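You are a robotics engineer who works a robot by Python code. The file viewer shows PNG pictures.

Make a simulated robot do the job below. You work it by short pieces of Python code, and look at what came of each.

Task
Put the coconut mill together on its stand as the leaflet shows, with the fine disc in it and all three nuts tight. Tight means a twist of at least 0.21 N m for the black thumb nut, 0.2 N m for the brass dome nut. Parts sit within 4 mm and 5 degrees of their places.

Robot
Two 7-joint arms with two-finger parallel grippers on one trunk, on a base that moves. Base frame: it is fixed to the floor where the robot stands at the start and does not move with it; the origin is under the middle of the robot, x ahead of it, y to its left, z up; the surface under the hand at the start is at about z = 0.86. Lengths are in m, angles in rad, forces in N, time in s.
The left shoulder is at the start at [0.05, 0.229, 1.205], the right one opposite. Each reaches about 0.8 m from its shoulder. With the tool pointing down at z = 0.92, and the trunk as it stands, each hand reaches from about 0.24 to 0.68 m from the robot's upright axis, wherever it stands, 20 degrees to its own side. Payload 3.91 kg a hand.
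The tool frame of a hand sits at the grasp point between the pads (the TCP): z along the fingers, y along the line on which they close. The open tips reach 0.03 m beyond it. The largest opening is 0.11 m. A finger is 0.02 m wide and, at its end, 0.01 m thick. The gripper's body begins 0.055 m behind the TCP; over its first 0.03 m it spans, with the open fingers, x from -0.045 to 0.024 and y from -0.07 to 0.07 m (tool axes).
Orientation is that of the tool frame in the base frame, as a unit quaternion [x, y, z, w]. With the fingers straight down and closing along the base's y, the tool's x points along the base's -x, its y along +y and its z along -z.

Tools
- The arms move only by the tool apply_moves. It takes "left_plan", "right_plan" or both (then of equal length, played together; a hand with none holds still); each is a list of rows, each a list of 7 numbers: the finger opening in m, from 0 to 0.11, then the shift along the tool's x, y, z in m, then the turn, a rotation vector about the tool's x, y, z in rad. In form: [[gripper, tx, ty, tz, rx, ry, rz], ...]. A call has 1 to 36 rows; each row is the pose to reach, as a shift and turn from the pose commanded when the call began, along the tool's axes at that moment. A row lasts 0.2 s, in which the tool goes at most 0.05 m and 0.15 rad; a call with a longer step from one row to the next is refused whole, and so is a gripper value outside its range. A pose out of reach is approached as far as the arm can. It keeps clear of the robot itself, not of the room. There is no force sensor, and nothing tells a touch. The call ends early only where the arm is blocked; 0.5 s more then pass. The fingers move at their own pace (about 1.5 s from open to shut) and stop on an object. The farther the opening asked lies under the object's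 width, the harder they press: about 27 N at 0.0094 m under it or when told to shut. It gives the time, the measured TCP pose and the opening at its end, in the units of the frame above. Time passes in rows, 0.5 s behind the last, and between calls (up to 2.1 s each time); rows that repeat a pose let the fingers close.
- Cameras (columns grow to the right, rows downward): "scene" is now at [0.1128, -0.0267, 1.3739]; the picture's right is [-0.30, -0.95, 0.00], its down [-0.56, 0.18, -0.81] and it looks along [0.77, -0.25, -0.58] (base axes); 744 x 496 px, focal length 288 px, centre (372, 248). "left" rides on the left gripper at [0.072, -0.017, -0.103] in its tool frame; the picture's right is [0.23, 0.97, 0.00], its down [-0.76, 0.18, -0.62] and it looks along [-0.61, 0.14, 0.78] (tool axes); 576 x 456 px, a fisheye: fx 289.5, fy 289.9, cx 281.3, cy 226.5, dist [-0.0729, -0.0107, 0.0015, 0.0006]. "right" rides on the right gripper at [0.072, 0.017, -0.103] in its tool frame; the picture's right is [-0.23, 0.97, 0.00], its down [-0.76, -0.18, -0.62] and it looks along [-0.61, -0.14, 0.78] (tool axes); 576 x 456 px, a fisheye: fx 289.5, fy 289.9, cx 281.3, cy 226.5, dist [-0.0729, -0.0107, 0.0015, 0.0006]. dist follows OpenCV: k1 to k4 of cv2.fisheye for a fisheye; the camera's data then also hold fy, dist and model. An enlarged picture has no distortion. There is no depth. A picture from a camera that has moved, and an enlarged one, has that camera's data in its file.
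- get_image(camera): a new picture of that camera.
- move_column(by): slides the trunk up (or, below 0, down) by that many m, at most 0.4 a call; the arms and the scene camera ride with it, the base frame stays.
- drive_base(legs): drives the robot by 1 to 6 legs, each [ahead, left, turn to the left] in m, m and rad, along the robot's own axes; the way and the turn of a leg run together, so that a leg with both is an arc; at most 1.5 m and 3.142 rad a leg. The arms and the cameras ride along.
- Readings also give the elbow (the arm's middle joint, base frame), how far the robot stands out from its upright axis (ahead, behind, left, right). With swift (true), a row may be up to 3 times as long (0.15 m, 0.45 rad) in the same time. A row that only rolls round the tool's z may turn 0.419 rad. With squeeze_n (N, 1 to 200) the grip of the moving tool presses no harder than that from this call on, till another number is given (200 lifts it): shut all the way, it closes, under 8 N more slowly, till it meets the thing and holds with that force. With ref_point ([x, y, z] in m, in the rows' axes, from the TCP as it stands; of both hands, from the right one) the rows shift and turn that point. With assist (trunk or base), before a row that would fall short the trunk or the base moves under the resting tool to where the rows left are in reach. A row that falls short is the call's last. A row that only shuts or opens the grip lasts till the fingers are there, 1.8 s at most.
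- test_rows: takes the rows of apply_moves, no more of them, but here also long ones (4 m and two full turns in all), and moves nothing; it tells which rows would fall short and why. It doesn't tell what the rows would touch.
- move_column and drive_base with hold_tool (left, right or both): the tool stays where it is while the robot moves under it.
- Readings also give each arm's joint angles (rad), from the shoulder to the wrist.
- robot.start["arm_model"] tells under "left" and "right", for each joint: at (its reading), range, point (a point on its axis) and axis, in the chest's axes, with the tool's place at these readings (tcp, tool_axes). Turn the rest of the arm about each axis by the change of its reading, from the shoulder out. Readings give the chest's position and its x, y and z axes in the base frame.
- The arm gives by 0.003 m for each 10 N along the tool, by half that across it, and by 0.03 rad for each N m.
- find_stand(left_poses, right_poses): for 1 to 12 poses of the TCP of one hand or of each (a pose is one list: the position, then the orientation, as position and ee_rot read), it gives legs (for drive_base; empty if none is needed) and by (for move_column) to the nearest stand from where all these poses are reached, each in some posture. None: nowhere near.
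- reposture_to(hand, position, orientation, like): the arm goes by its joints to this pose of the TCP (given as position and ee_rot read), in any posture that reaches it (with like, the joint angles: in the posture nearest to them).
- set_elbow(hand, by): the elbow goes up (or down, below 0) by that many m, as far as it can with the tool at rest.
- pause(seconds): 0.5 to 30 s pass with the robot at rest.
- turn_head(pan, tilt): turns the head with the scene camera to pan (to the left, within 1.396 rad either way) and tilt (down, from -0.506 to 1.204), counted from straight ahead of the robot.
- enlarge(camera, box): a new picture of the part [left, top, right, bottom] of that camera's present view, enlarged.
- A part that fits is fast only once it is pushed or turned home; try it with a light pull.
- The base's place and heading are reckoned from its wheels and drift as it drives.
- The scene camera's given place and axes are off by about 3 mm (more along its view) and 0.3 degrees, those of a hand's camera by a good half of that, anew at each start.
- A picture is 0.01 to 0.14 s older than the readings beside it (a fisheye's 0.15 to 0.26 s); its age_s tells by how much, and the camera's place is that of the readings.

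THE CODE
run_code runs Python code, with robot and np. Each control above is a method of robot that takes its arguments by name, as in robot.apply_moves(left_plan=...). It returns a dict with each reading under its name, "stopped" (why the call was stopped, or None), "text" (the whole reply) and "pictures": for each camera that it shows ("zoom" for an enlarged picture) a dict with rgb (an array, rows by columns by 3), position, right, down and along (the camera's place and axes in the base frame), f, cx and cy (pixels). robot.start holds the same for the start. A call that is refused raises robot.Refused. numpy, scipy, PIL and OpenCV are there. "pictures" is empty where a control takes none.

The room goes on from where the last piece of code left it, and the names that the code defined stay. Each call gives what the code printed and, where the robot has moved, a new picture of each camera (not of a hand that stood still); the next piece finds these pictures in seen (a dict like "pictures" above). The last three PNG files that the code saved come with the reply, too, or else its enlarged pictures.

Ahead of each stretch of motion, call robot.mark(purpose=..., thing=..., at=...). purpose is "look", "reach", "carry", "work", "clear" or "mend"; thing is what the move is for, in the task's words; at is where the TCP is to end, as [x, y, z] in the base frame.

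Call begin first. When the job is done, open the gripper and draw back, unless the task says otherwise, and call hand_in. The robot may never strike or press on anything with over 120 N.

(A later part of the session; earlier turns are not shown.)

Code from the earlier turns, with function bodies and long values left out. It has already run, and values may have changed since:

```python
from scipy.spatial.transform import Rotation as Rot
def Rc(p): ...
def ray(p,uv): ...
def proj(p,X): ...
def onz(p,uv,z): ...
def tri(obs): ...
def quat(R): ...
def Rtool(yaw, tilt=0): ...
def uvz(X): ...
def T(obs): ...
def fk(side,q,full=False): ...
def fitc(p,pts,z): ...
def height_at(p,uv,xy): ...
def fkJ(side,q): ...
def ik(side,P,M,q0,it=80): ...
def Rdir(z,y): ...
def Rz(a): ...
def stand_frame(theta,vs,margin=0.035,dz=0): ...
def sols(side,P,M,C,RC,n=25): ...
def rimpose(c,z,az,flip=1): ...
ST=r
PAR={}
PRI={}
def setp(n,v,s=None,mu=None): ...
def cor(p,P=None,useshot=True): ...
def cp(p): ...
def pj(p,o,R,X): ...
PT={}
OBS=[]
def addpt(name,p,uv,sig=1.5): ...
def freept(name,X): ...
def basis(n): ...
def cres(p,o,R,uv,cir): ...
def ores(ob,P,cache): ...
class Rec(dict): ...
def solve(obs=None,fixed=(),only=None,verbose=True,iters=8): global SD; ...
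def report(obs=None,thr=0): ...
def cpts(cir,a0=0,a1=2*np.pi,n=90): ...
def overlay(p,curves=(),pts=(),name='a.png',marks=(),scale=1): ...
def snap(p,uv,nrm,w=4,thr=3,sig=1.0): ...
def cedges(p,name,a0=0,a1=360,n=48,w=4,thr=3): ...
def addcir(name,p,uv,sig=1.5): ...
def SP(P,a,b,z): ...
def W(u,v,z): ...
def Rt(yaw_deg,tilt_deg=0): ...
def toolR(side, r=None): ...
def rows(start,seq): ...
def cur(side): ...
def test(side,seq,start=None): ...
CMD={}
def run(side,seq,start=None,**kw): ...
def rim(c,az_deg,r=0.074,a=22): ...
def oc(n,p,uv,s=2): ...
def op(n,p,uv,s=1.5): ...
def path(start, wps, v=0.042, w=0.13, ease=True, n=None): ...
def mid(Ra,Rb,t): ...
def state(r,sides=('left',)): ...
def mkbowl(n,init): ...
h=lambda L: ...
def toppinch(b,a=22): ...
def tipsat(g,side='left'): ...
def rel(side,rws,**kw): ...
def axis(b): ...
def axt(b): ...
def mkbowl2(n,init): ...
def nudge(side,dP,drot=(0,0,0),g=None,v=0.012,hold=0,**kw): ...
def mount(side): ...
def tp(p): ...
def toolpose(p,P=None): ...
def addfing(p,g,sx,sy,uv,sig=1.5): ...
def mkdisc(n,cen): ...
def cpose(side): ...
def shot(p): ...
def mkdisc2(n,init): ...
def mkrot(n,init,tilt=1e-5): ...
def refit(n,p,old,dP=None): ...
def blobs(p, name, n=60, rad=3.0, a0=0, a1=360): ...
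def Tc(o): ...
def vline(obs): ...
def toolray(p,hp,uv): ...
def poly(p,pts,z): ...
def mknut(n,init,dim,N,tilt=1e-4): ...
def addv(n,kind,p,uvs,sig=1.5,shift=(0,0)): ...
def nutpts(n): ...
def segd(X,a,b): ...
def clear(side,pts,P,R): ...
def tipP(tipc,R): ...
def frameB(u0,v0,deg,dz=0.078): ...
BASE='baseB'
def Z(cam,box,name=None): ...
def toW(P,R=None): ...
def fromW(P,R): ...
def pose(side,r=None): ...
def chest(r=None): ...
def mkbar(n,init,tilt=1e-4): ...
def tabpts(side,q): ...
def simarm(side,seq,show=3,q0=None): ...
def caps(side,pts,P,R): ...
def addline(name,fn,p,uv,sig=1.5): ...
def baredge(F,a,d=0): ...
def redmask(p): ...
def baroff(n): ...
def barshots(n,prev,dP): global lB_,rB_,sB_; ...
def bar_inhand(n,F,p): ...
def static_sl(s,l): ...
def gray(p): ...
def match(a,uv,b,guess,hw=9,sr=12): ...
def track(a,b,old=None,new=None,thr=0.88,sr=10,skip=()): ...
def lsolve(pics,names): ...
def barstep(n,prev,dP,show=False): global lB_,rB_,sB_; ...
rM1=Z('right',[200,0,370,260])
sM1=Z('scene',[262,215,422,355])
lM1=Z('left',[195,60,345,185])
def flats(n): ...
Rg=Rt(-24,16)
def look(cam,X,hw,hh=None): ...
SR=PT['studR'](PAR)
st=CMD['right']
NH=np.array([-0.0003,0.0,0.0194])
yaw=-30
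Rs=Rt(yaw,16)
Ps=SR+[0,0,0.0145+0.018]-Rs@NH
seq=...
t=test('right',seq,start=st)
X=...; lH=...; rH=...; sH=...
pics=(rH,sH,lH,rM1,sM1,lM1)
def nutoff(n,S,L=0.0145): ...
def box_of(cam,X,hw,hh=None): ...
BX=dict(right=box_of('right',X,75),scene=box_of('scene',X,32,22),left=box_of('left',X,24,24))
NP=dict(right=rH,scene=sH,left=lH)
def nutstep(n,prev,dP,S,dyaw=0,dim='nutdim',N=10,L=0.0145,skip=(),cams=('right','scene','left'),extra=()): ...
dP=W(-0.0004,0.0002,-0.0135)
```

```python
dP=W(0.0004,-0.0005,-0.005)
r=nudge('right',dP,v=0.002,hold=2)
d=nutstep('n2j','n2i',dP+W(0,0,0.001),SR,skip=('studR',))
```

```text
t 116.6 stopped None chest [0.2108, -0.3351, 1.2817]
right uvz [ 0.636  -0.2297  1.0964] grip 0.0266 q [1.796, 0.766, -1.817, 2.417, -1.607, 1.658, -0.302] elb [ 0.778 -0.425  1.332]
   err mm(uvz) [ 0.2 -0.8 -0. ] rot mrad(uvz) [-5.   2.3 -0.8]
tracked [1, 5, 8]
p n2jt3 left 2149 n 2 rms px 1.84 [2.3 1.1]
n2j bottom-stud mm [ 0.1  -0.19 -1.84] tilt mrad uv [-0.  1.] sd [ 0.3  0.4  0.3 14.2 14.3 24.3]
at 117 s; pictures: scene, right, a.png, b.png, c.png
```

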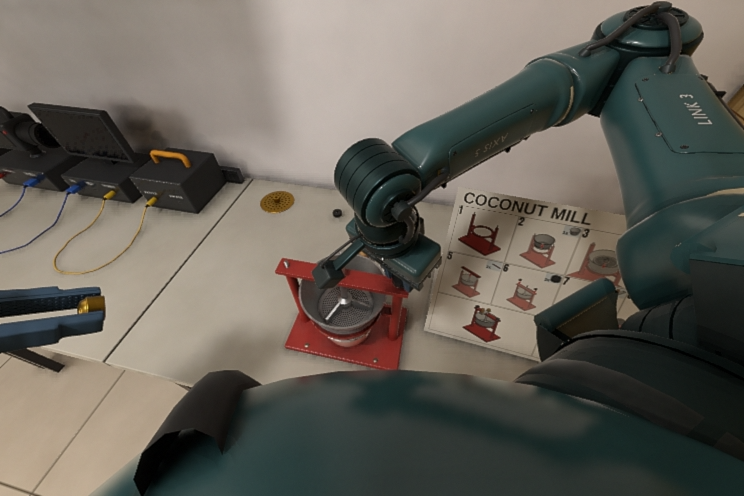

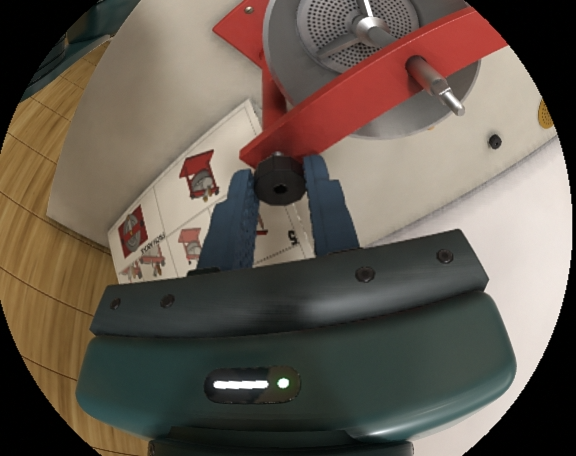

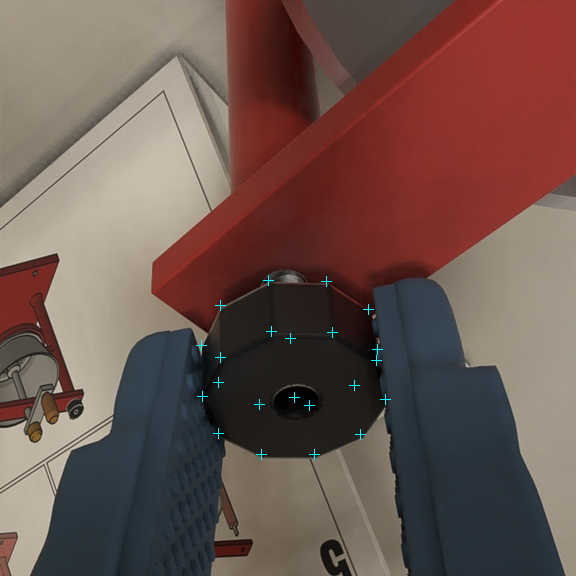

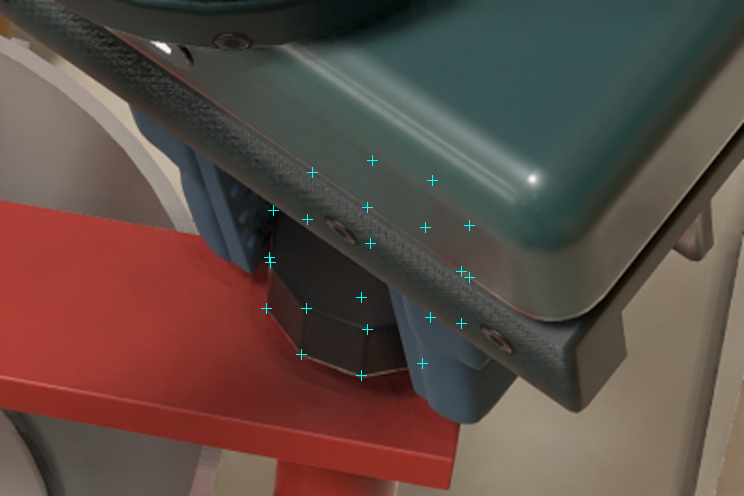

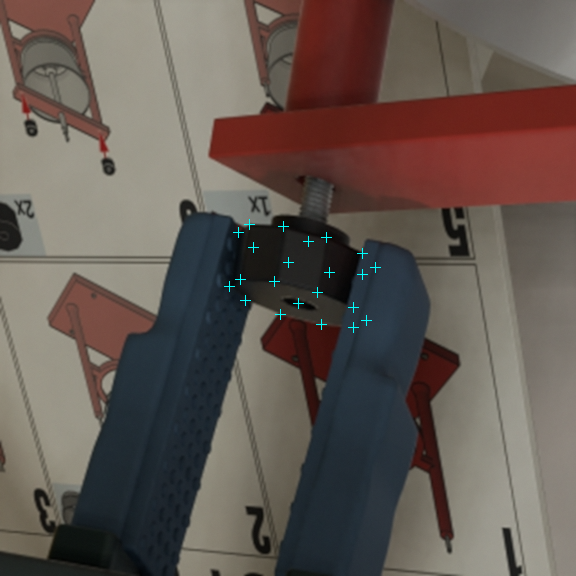

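```python
def cone(st,piv,ang,dz,g,w=0.14):
    n=int(np.ceil(abs(ang)/w+1.3));wt=np.ones(n);wt[0]=.5;wt[-1]=.4;wt[-2]=.8;t=np.cumsum(wt)/wt.sum()
    return [(piv+Rz(ang*x)@(st[0]-piv)+[0,0,dz*min(1,0.4+0.6*x) if i else dz*0.3],Rz(ang*x)@st[1],g) for i,x in enumerate(t)]
st=CMD['right'];piv=st[0]+st[1]@NH;print(uvz(piv-SR))
ang=np.radians(-190);seq=cone(st,piv,ang,-0.002,0.019)
t=test('right',seq,start=st)
if 'every row' in t['text']:
    robot.mark(purpose='work',thing='black thumb nut',at=list(map(float,fromW(*seq[-1][:2])[0])))
    r=run('right',seq+seq[-1:],start=st)
    mknut('n2k',PAR['n2j']+[0,0,-0.0005,0,0,ang],'nutdim',10,0.02)
    new={c:Z(c,BX[c]) for c in BX}
    for c,nm in zip(BX,('a.png','b.png','c.png')): overlay(new[c],[],nutpts('n2k')+['bar6FR','bar6BR'],nm,scale=2 if c=='left' else 1)
```

```text
[ 0.     -0.0003  0.014 ]
25 rows: right hand would fall short: row 23, 24, 25 (row 23: joint 4 at its end (1 is at the shoulder); short by 0.002 m and 2.601 rad; another posture of the arm reaches the last pose; with assist the robot looks for a place from which the rows are in reach)
at 117 s; pictures: scene
```

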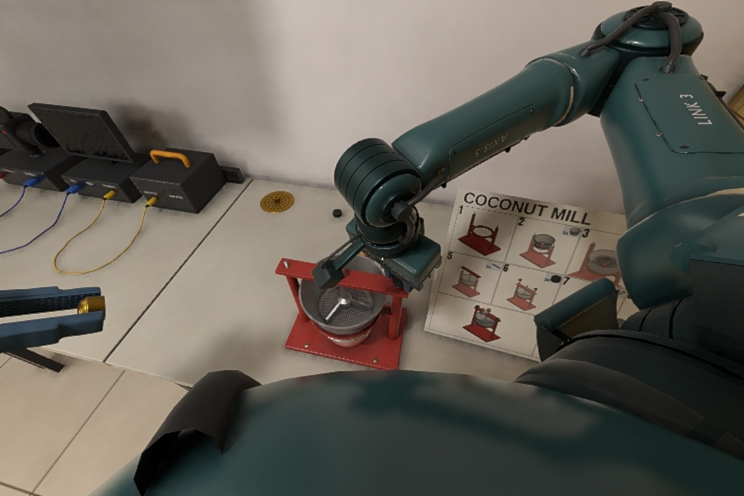

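```python
def rows(start,seq):
    P0,R0=start[:2];out=[];last=np.zeros(3)
    for P,R,g in seq:
        w=Rot.from_matrix(R0.T@R).as_rotvec();a=np.linalg.norm(w)
        if a>1e-9:
            w=min([w*(1+2*np.pi*k/a) for k in(-2,-1,0,1)],key=lambda x:np.linalg.norm(x-last))
        last=w;out.append([float(g),*map(float,R0.T@(P-P0)),*map(float,w)])
    return out
t=test('right',seq,start=st)
if 'every row' in t['text']:
    robot.mark(purpose='work',thing='black thumb nut',at=list(map(float,fromW(*seq[-1][:2])[0])))
    r=run('right',seq+seq[-1:],start=st)
    mknut('n2k',PAR['n2j']+[0,0,-0.0005,0,0,ang],'nutdim',10,0.02)
    new={c:Z(c,BX[c]) for c in BX}
    for c,nm in zip(BX,('a.png','b.png','c.png')): overlay(new[c],[],nutpts('n2k')+['bar6FR','bar6BR'],nm,scale=2 if c=='left' else 1)
```

```text
25 rows: every row is in reach
t 122.0 stopped None chest [0.2111, -0.3351, 1.2819]
right uvz [ 0.6463 -0.2358  1.0929] grip 0.0265 q [1.834, 1.199, -1.892, 2.374, -1.393, 1.222, 2.505] elb [ 0.752 -0.55   1.307]
   err mm(uvz) [ 1.3 -0.4 -1.6] rot mrad(uvz) [ 2.9  1.4 -3. ]
at 122 s; pictures: scene, right, a.png, b.png, c.png
```

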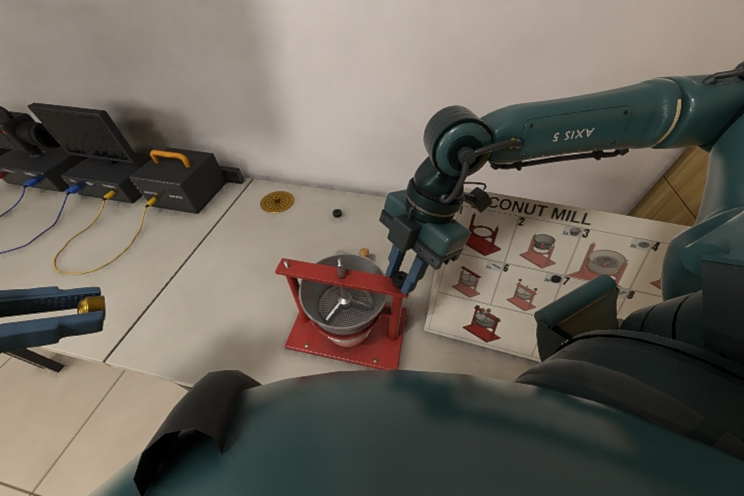

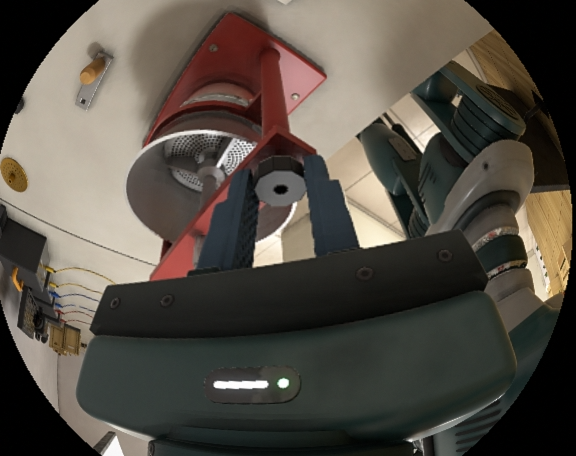

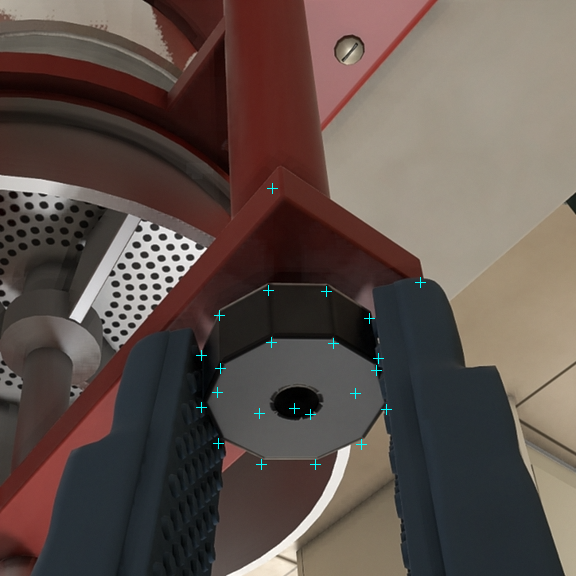

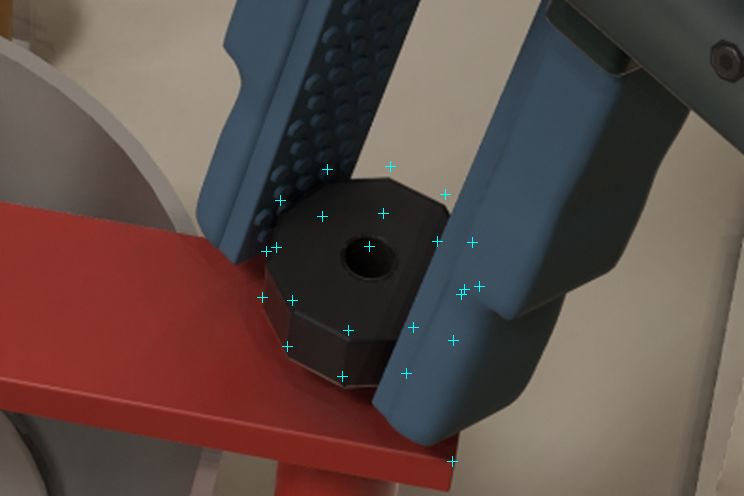

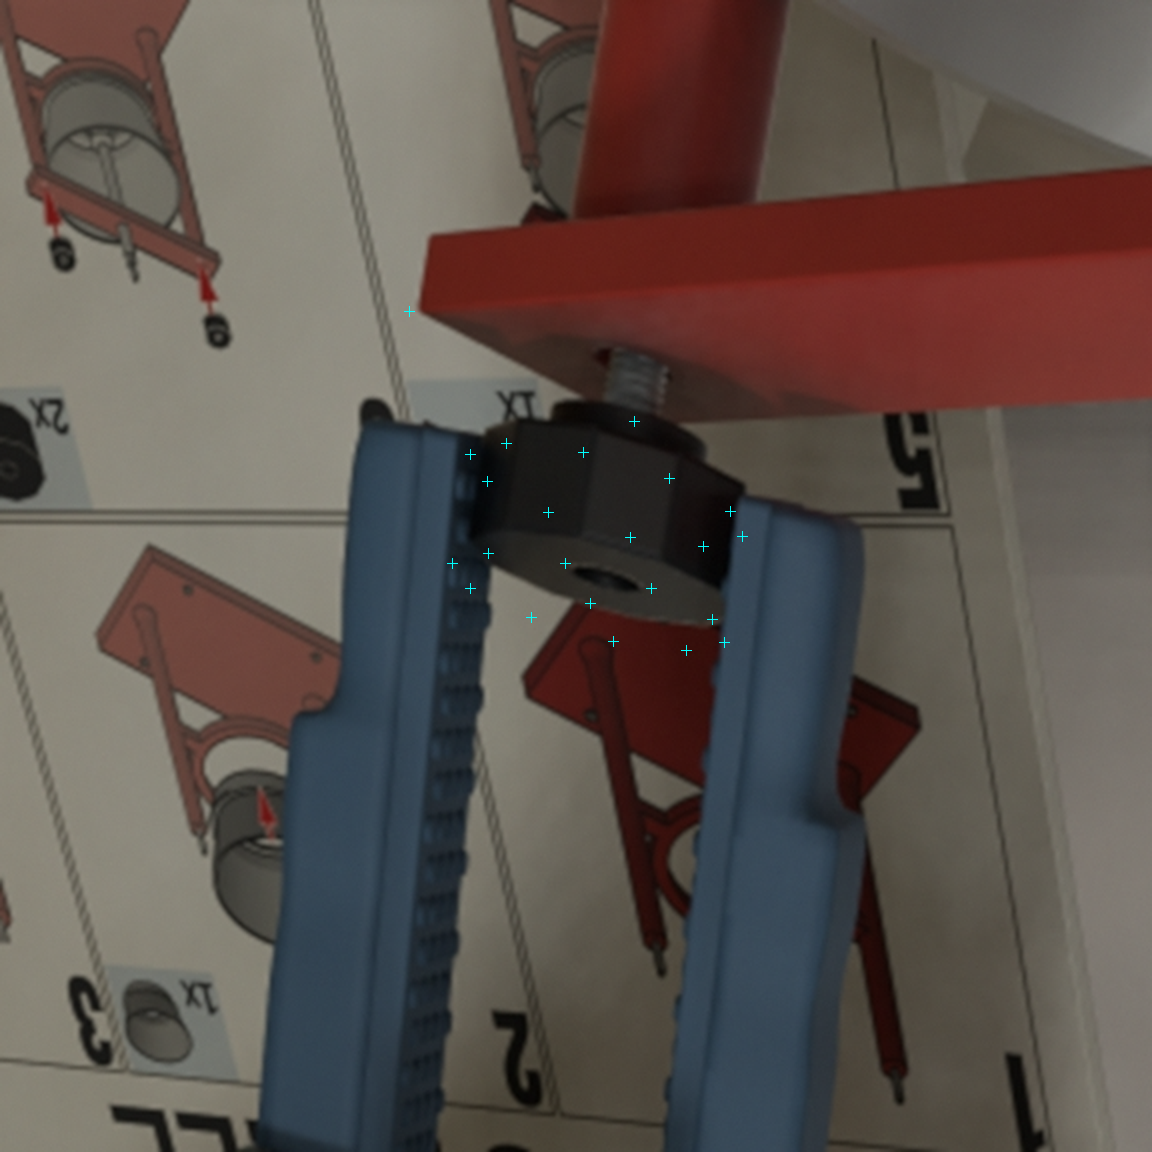

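```python
lK,sK,rK=new['left'],new['scene'],new['right']
addv('n2k','t',lK,h([(554,533),(639,557)]),2,shift=(4,9));addv('n2k','b',lK,h([(516,421),(592,428),(679,452),(743,486)]),2,shift=(5,-12))
addpt('n2kc',lK,h((606,577)));addpt('bar6FR',lK,h((419,309)));addpt('bar6FRb',lK,h((431,236)))
addv('n2k','t',sK,[(328,181),(388,177),(445,205),(290,311),(346,341)],2,shift=(-1,11));addv('n2k','b',sK,[(287,356),(342,388)],2,shift=(-1,11));addpt('n2kc',sK,(369,257));addpt('bar6FR',sK,(450,464),2)
addv('n2k','t',rK,[(273,337),(335,338),(316,458),(263,458)],2,shift=(1,-6));addv('n2k','b',rK,[(270,284),(328,285),(371,311),(221,308)],2,shift=(1,-6));addpt('n2kc',rK,(297,402));addpt('bar6BR',rK,(283,199),3);addpt('bar6BRb',rK,(280,166),2);addpt('bar6FRb',rK,(420,259),3)
lsolve((lK,sK,rK),['n2k']);report([o for o in OBS if any(o[2] is q for q in(lK,sK,rK))],1.8);d=nutoff('n2k',SR)
print('cmd nut bottom',uvz(CMD['right'][0]+CMD['right'][1]@NH-SR)*1000-[0,0,14.5])
overlay(lK,[],nutpts('n2k')+['bar6FR','bar6BR'],'c.png');overlay(rK,[],nutpts('n2k')+['bar6FR','bar6BR','bar6BRb','bar6FRb'],'a.png')
```

```text
p n2kt9 left 2149 n 2 rms px 8.64 [12.1  1.8]
p n2kt8 left 2149 n 2 rms px 9.08 [12.6  2.4]
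p bar6BR right 974 n 2 rms px 5.36 [-6.3 -4.2]
p bar6BRb right 974 n 2 rms px 3.38 [-4.7  0.5]
n2k bottom-stud mm [ 0.54 -0.5  -4.69] tilt mrad uv [-0.  8.] sd [0.2 0.2 0.2 8.9 9.1 6.1]
cmd nut bottom [ 0.  -0.3 -2.5]
at 122 s; pictures: c.png, a.png
```

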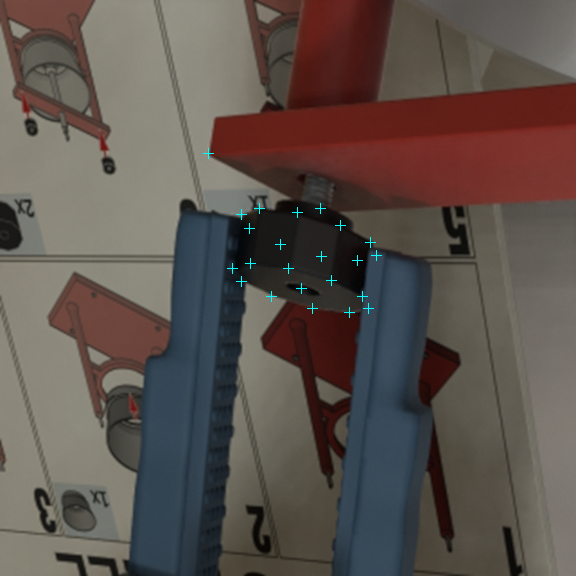

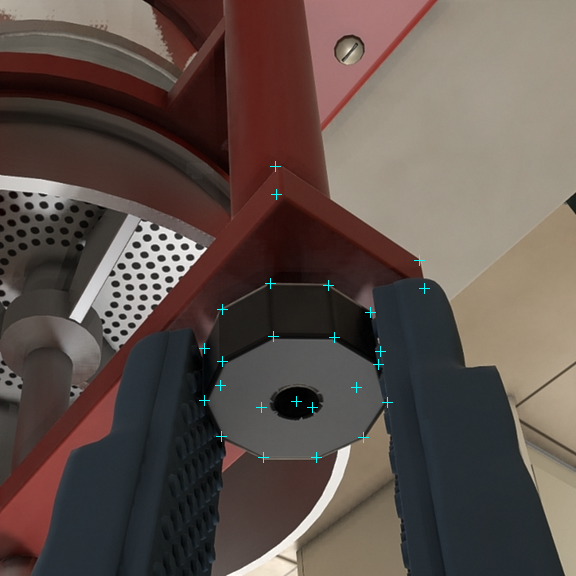

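```python
q=np.array(ST['right_joint angles']);C,RC=chest()
print(flats('n2k'))
ztop=PT['n2kc'](PAR)[2];Pv=np.r_[SR[:2],ztop+0.0205+0.002]
for y in(-220,-238,-150,-60,30,68,86,104):
    q,e,_=ik('right',RC.T@(Pv-C),RC.T@Rt(y,0),q);print(y,q.round(2),round(e,4))
print(uvz(Pv),uvz(CMD['right'][0]))
```

```text
[ 14.7  50.7  86.7 122.7 158.7]
-220 [ 1.9   0.98 -1.9   2.4  -1.49  1.4   2.77] 0.0
-238 [ 2.47  0.67 -2.55  2.4  -1.27  0.91  2.98] 0.0004
-150 [ 2.35  0.78 -2.41  2.4  -1.35  1.04  1.49] 0.0
-60 [ 2.26  0.84 -2.31  2.4  -1.39  1.13 -0.06] 0.0
30 [ 2.19  0.88 -2.22  2.4  -1.42  1.2  -1.62] 0.0
68 [ 2.16  0.9  -2.19  2.4  -1.42  1.22 -2.28] 0.0
86 [ 2.15  0.9  -2.18  2.4  -1.43  1.23 -2.59] 0.0
104 [ 2.14  0.91 -2.17  2.4  -1.43  1.24 -2.9 ] 0.0
[ 0.6406 -0.2314  1.0962] [ 0.6449 -0.2354  1.0945]
at 122 s; pictures: none, as the robot has not moved
```

```python
def roll(st,ang,g,dz=0,w=0.41):
    n=int(np.ceil(abs(ang)/w+0.8));wt=np.ones(n);wt[0]=.65;wt[-1]=.55;t=np.cumsum(wt)/wt.sum()
    return [(st[0]+st[1][:,2]*dz*x,st[1]@Rz(ang*x),g) for x in t]
st=CMD['right'];Pv=np.r_[SR[:2],ztop+0.0205+0.002]+W(-0.0003,0,0)
s1=[(st[0],st[1],0.037)]+path((st[0],st[1],0.037),[(Pv,Rt(-205,0),0.037)],w=0.14,ease=False)
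s2=roll(s1[-1],np.radians(-309),0.037)
t=test('right',s1+s2,start=st)
if 'every row' in t['text']:
    robot.mark(purpose='work',thing='black thumb nut',at=list(map(float,fromW(*s2[-1][:2])[0])))
    try:
        r=run('right',s1+s2+s2[-1:],start=st)
        new={c:Z(c,BX[c]) for c in BX}
        for c,nm in zip(BX,('a.png','b.png','c.png')): overlay(new[c],[],nutpts('n2k')+['bar6FR','bar6BR'],nm,scale=2 if c=='left' else 1)
    except robot.Refused as e: print('refused',e)
```

```text
18 rows: every row is in reach
t 126.2 stopped None chest [0.2122, -0.3351, 1.2793]
right uvz [ 0.6407 -0.2324  1.0949] grip 0.0369 q [1.833, 0.99, -1.831, 2.402, -1.501, 1.438, -2.887] elb [ 0.773 -0.491  1.322]
   err mm(uvz) [ 0.4 -1.  -1.3] rot mrad(uvz) [1.8 1.7 4.5]
at 126 s; pictures: scene, right, a.png, b.png, c.png
```

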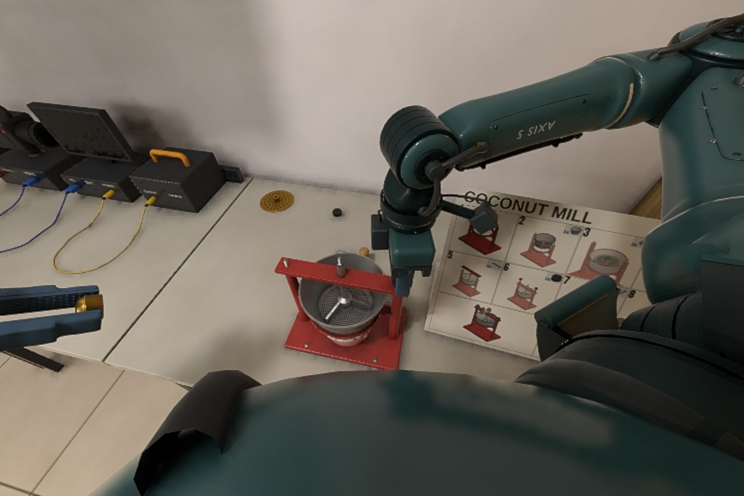

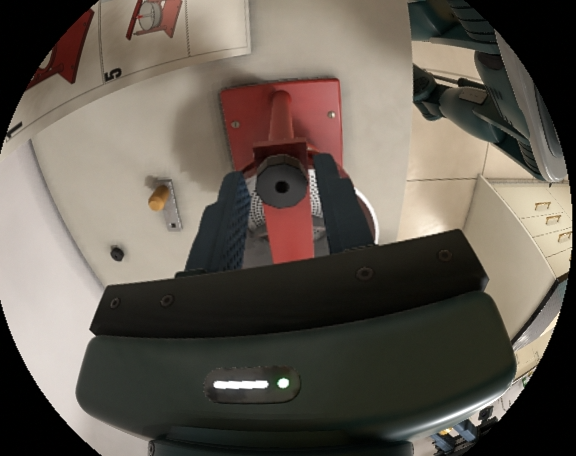

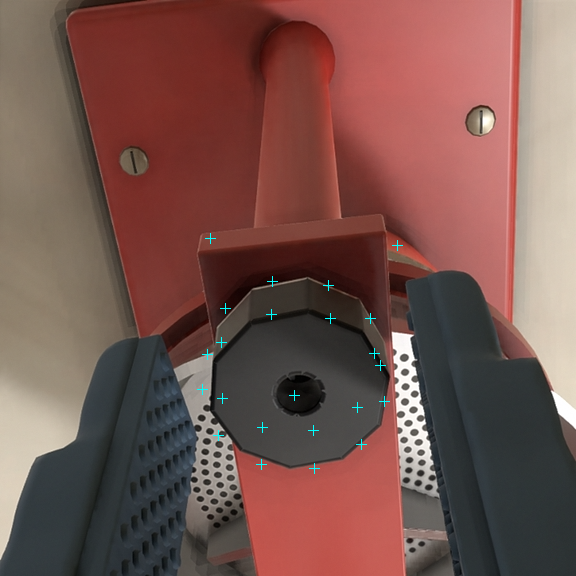

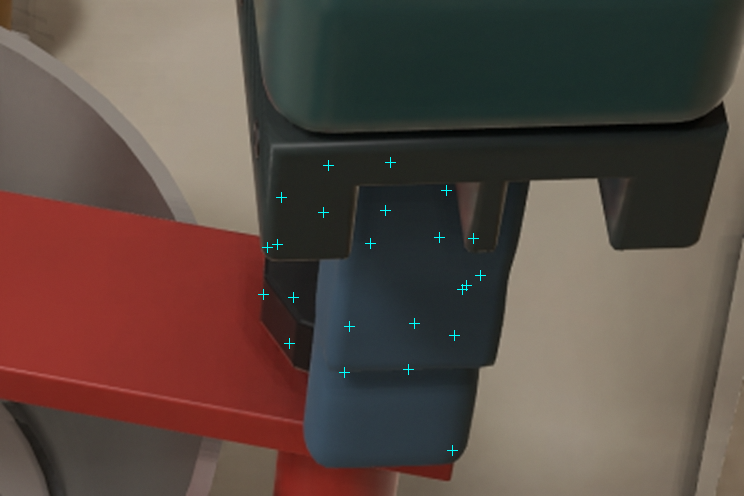

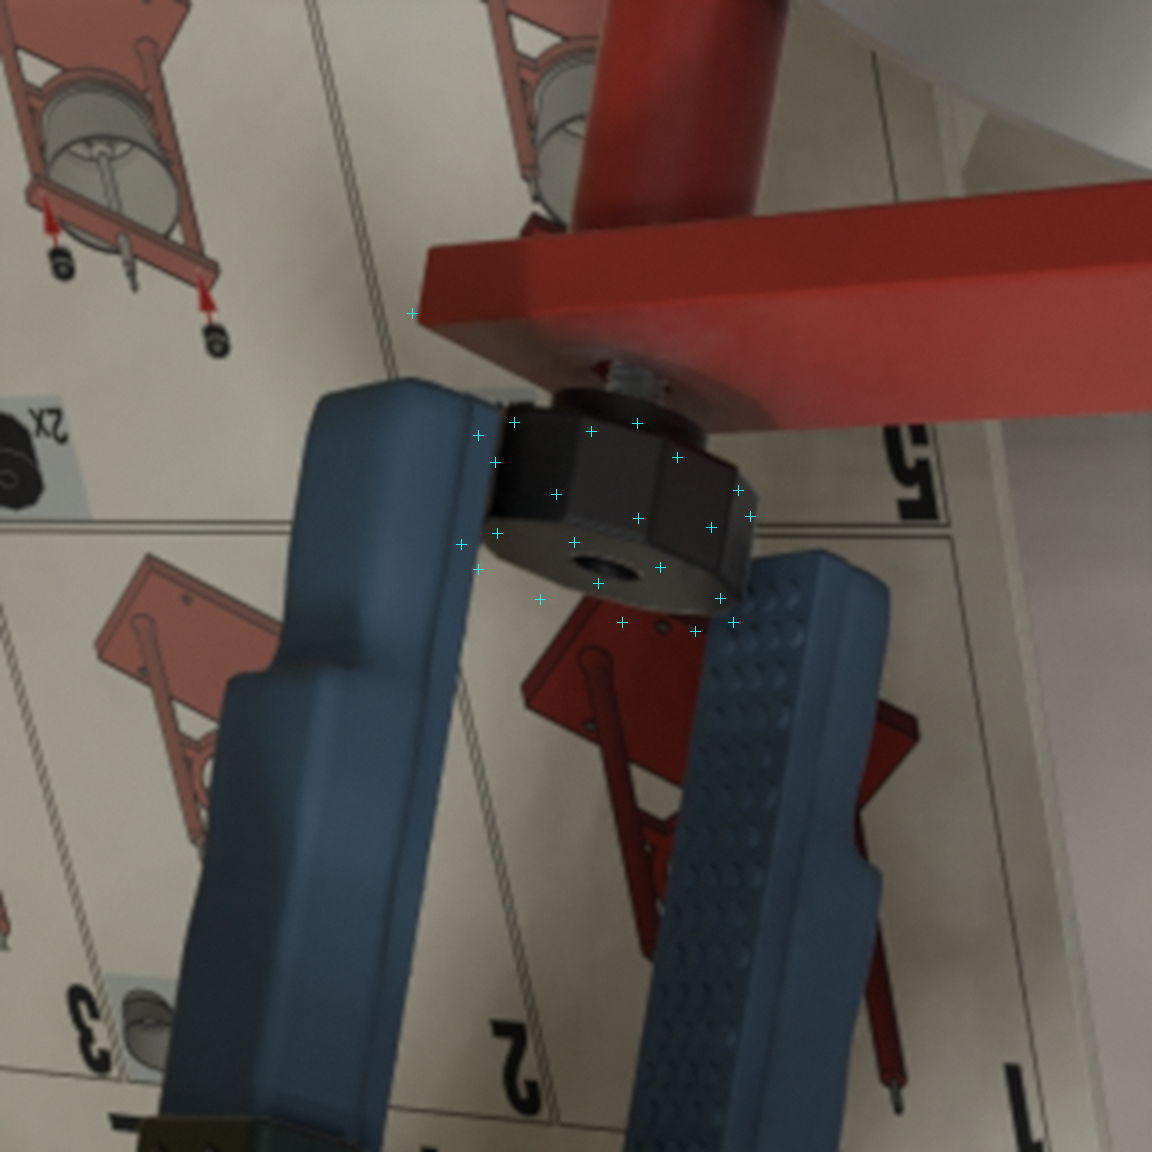

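```python
lK,sK,rK=new['left'],new['scene'],new['right']
mknut('n2l',PAR['n2k']+[0,0,-0.0023,0,0,np.radians(-13)],'nutdim',10,0.02)
overlay(rK,[],nutpts('n2l'),'a.png',scale=2);overlay(lK,[],nutpts('n2l'),'c.png',scale=1)
```

```text
at 126 s; pictures: a.png, c.png
```

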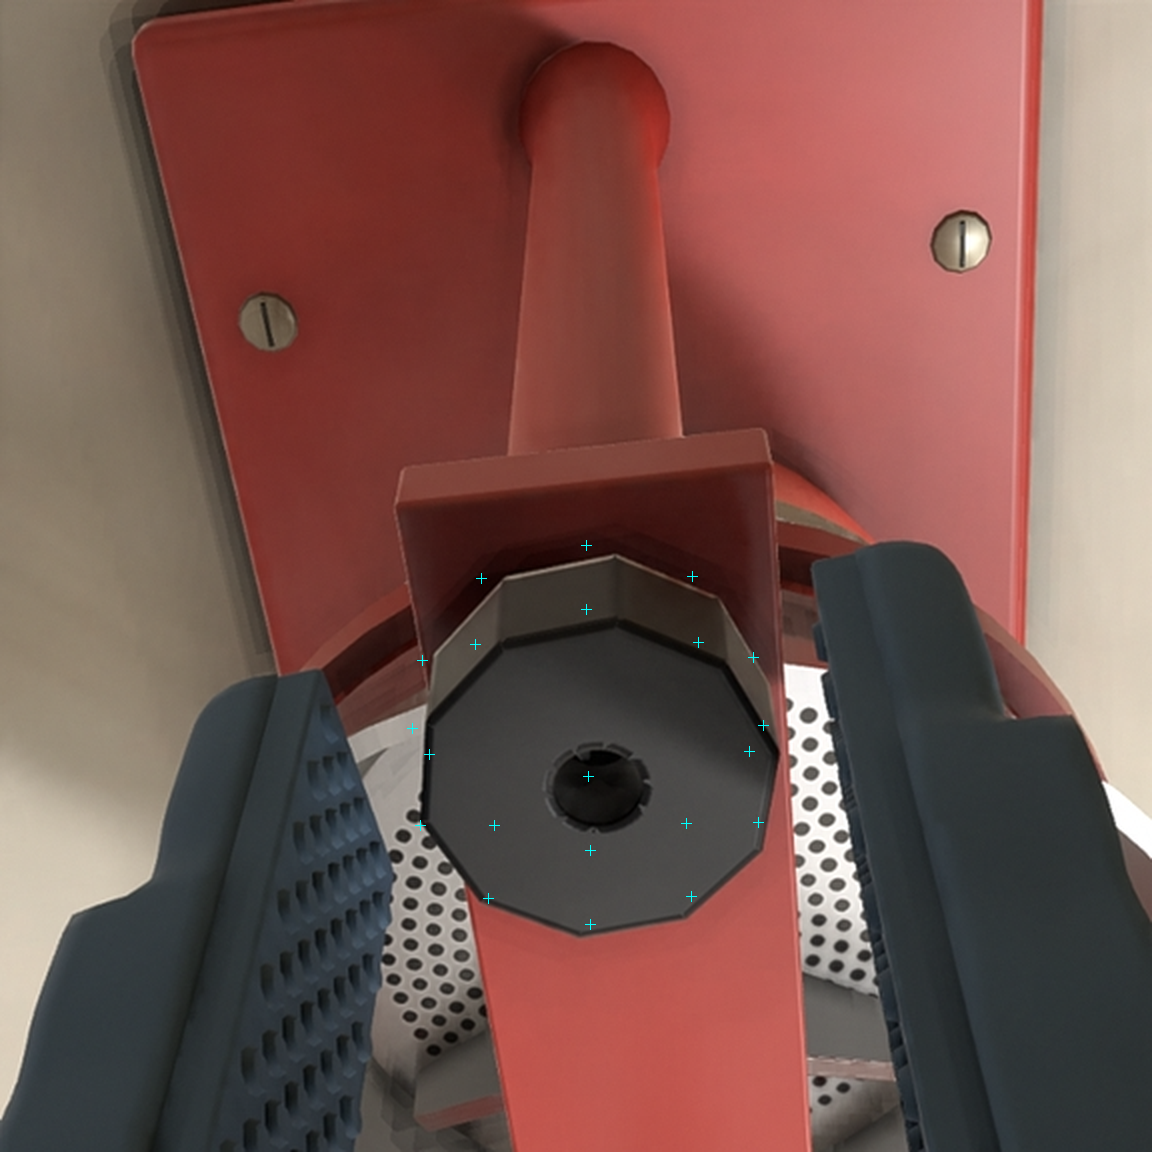

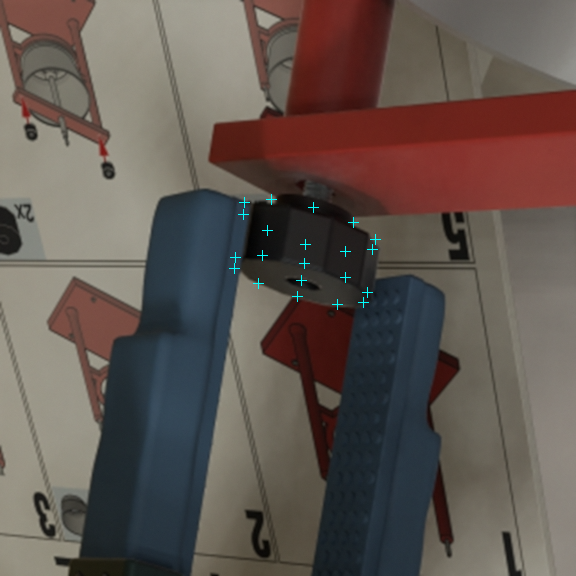

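```python
PAR['n2l'][5]+=np.radians(-6)
addv('n2l','t',rK,h([(618,621),(724,662),(779,750),(763,849),(686,918),(582,936),(482,900),(422,820),(426,724),(503,644)]),shift=(5,5))
addv('n2l','b',rK,h([(616,556),(718,597),(505,577),(435,654)]),shift=(5,5));addpt('n2lc',rK,h((598,787)))
for k,uv in dict(BR=(397,504),BRb=(402,467),FR=(771,464),FRb=(765,430)).items(): addpt('bar6'+k,rK,h(uv))
addv('n2l','b',lK,h([(578,413),(666,436),(737,468),(510,407)]),2,shift=(0,0));addv('n2l','t',lK,h([(569,519),(653,541),(725,574)]),2);addpt('n2lc',lK,h((607,567)));addpt('bar6FR',lK,h((418,321)));addpt('bar6FRb',lK,h((430,248)))
lsolve((lK,rK),['n2l']);report([o for o in OBS if any(o[2] is q for q in(lK,rK))],1.8);d=nutoff('n2l',SR);print(flats('n2l'))
Pt,Rt_=toolpose(rK);print('nut top in tool',Rt_.T@(PT['n2lc'](PAR)-Pt),uvz(Pt),uvz(CMD['right'][0]))
overlay(rK,[],nutpts('n2l')+['bar6FR','bar6BR'],'a.png',scale=1);overlay(lK,[],nutpts('n2l'),'c.png',scale=1)
```

```text
p bar6BR right 974 n 2 rms px 18.42 [ -0.6 -26. ]
p bar6BRb right 974 n 2 rms px 17.09 [  1.1 -24.1]
p n2lb0 left 2149 n 2 rms px 5.45 [-7.2 -2.6]
p n2lb9 left 2149 n 2 rms px 6.15 [-7.8 -3.8]
p n2lb7 left 2149 n 2 rms px 12.47 [12.7 12.3]
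p n2lb1 left 2149 n 2 rms px 2.88 [-4.1  0.4]
p n2lt0 left 2149 n 2 rms px 8.79 [-12.4   0.1]
p n2lt9 left 2149 n 2 rms px 7.85 [-11.1  -0.8]
p n2lt7 left 2149 n 2 rms px 11.20 [ 9.1 13. ]
p bar6FR left 2149 n 2 rms px 1.92 [ 2.7 -0.1]
n2l bottom-stud mm [-1.94  2.11 -5.96] tilt mrad uv [-8. -6.] sd [ 0.1  0.2  0.3  9.7 10.1  6.3]
[ 31.2  67.2 103.2 139.2 175.2]
nut top in tool [-0.0013  0.0004  0.0237] [ 0.6394 -0.2307  1.0961] [ 0.6403 -0.2314  1.0962]
at 126 s; pictures: a.png, c.png
```

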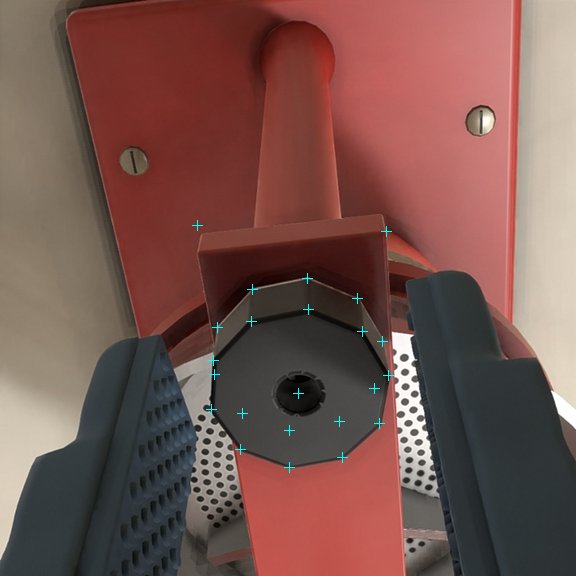

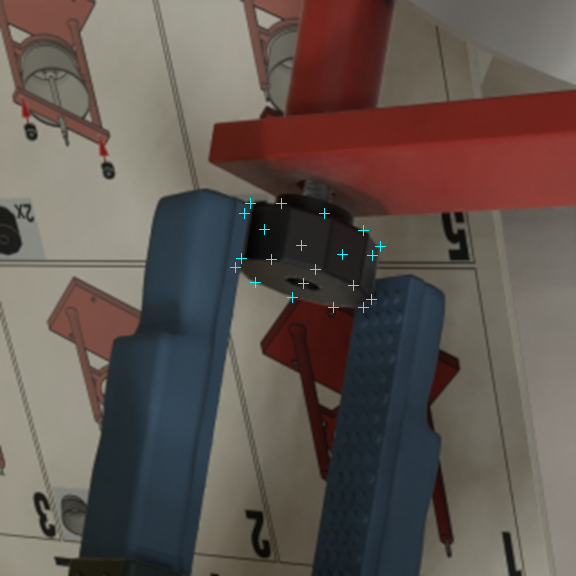

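```python
OBS[:]=[o for o in OBS if not(o[2] is rK or o[2] is lK)]
rK2=Z('right',BX['right']);print(rK.get('age_s'),rK2.get('age_s'),np.abs(rK2['rgb'].astype(int)-rK['rgb']).mean())
mknut('n2l',PAR['n2k']+[0,0,-0.0023,0,0,np.radians(-10)],'nutdim',10,0.02)
overlay(rK2,[],nutpts('n2l')+['bar6FR','bar6BR'],'a.png',scale=2)
```

```text
0.239 0.239 6.2111233683770575
at 126 s; pictures: a.png
```

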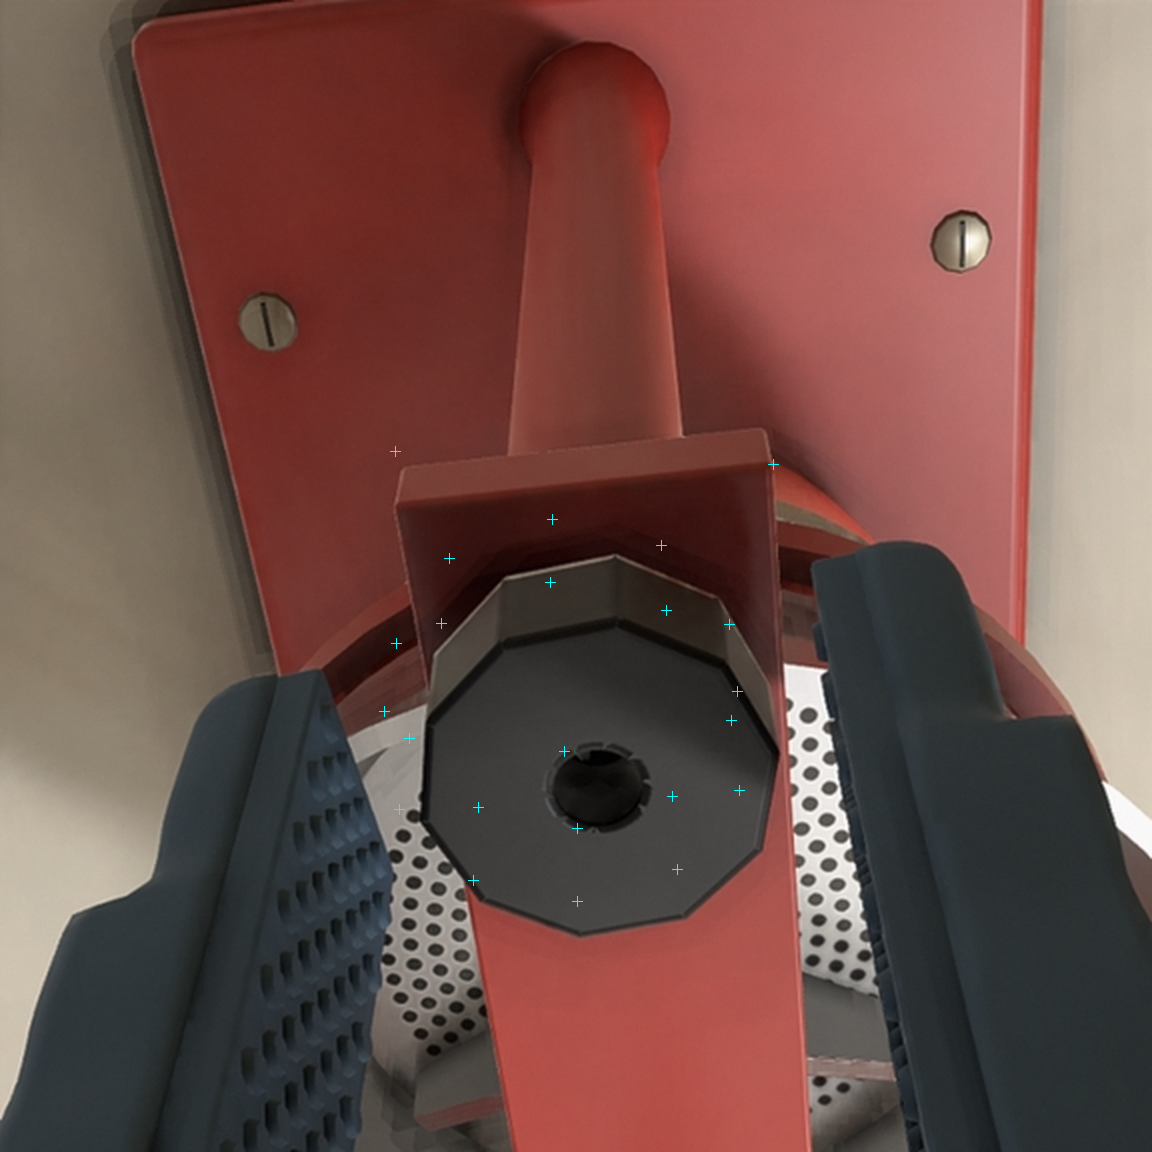

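```python
PAR[shot(rK2)]*=0
q_=cp(rK2);P_,R_=pose('right')
for a in(0,5,8,10,12):
    B=Rz(np.radians(a));f=lambda X:P_+B@(X-P_)
    print(a,[(proj(q_,f(PT[k](PAR)))*2).round() for k in('scBR','scFR','bar6BR','bar6FR')])
print('seen (268,321) (961,241) (397,504) (771,464)')
def sidefit(n,prev,p,top,bot,cen,refs,S,dz=0,dyaw=0,dim='nutdim',N=10,L=0.0145,shift=(0,0)):
    mknut(n,np.r_[S[:2],PAR[prev][2]+dz,0,0,PAR[prev][5]+dyaw],dim,N,0.01);PRI[n][1][:2]=0.0003
    if len(top): addv(n,'t',p,top,2,shift)
    if len(bot): addv(n,'b',p,bot,2,shift)
    if cen is not None: addpt(n+'c',p,cen)
    for k,uv in refs.items(): addpt(k,p,uv)
    lsolve((p,),[n]);report([o for o in OBS if o[2] is p],1.8);nutoff(n,S,L);print('flats',flats(n))
PAR[shot(lK)]*=0
sidefit('n2l','n2k',lK,h([(569,519),(653,541),(725,574)]),h([(578,413),(666,436),(737,468)]),h((607,567)),dict(bar6FR=h((418,321)),bar6FRb=h((430,248))),SR,-0.0023,np.radians(-8),shift=(4,4))
overlay(lK,[],nutpts('n2l'),'c.png',scale=1)
```

```text
0 [array([241., 272.]), array([936., 291.]), array([420., 477.]), array([795., 490.])]
5 [array([258., 303.]), array([952., 259.]), array([406., 493.]), array([779., 474.])]
8 [array([269., 320.]), array([961., 239.]), array([397., 502.]), array([769., 465.])]
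10 [array([277., 332.]), array([966., 226.]), array([392., 509.]), array([762., 459.])]
12 [array([285., 343.]), array([971., 212.]), array([388., 516.]), array([755., 453.])]
seen (268,321) (961,241) (397,504) (771,464)
p n2lb0 left 2149 n 2 rms px 23.27 [-32.7  -3.4]
n2l bottom-stud mm [ 0.04 -0.04 -6.88] tilt mrad uv [1. 5.] sd [ 0.2  0.3  0.3  9.1  9.4 24.2]
flats [ 22.  58.  94. 130. 166.]
at 126 s; pictures: c.png
```

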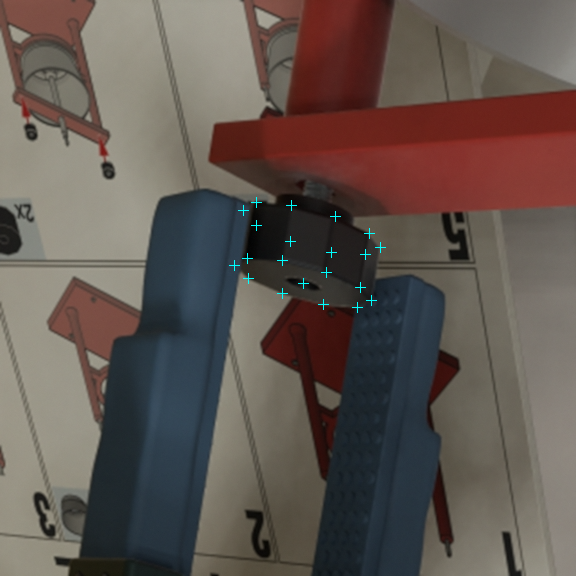

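```python
st=CMD['right'];Pa=st[0]+[0,0,-0.0035];Pb=Pa+[0,0,-0.0015]
s1=[(Pa,st[1],0.037),(Pa,st[1],0.019),(Pb,st[1],0.019)]
robot.mark(purpose='work',thing='black thumb nut',at=list(map(float,fromW(Pb,st[1])[0])))
for dz in(0.001,0):
    s2=roll(s1[-1],np.radians(324),0.019,dz,w=0.38)
    try:
        r=run('right',s1+s2+s2[-1:]*2,start=st);print('ran with feed',dz,len(s2));break
    except robot.Refused as e: print('refused',e)
new={c:Z(c,BX[c]) for c in BX}
for c,nm in zip(BX,('a.png','b.png','c.png')): overlay(new[c],[],nutpts('n2l')+['bar6FR','bar6BR'],nm,scale=2 if c=='left' else 1)
```

```text
t 130.6 stopped None chest [0.2107, -0.3356, 1.283]
right uvz [ 0.6409 -0.2324  1.0903] grip 0.0264 q [1.843, 0.981, -1.88, 2.403, -1.532, 1.405, 2.784] elb [ 0.773 -0.49   1.327]
   err mm(uvz) [ 0.6 -0.9  0.1] rot mrad(uvz) [ 2.8 -2.6 -4.4]
ran with feed 0.001 16
at 131 s; pictures: scene, right, a.png, b.png, c.png
```

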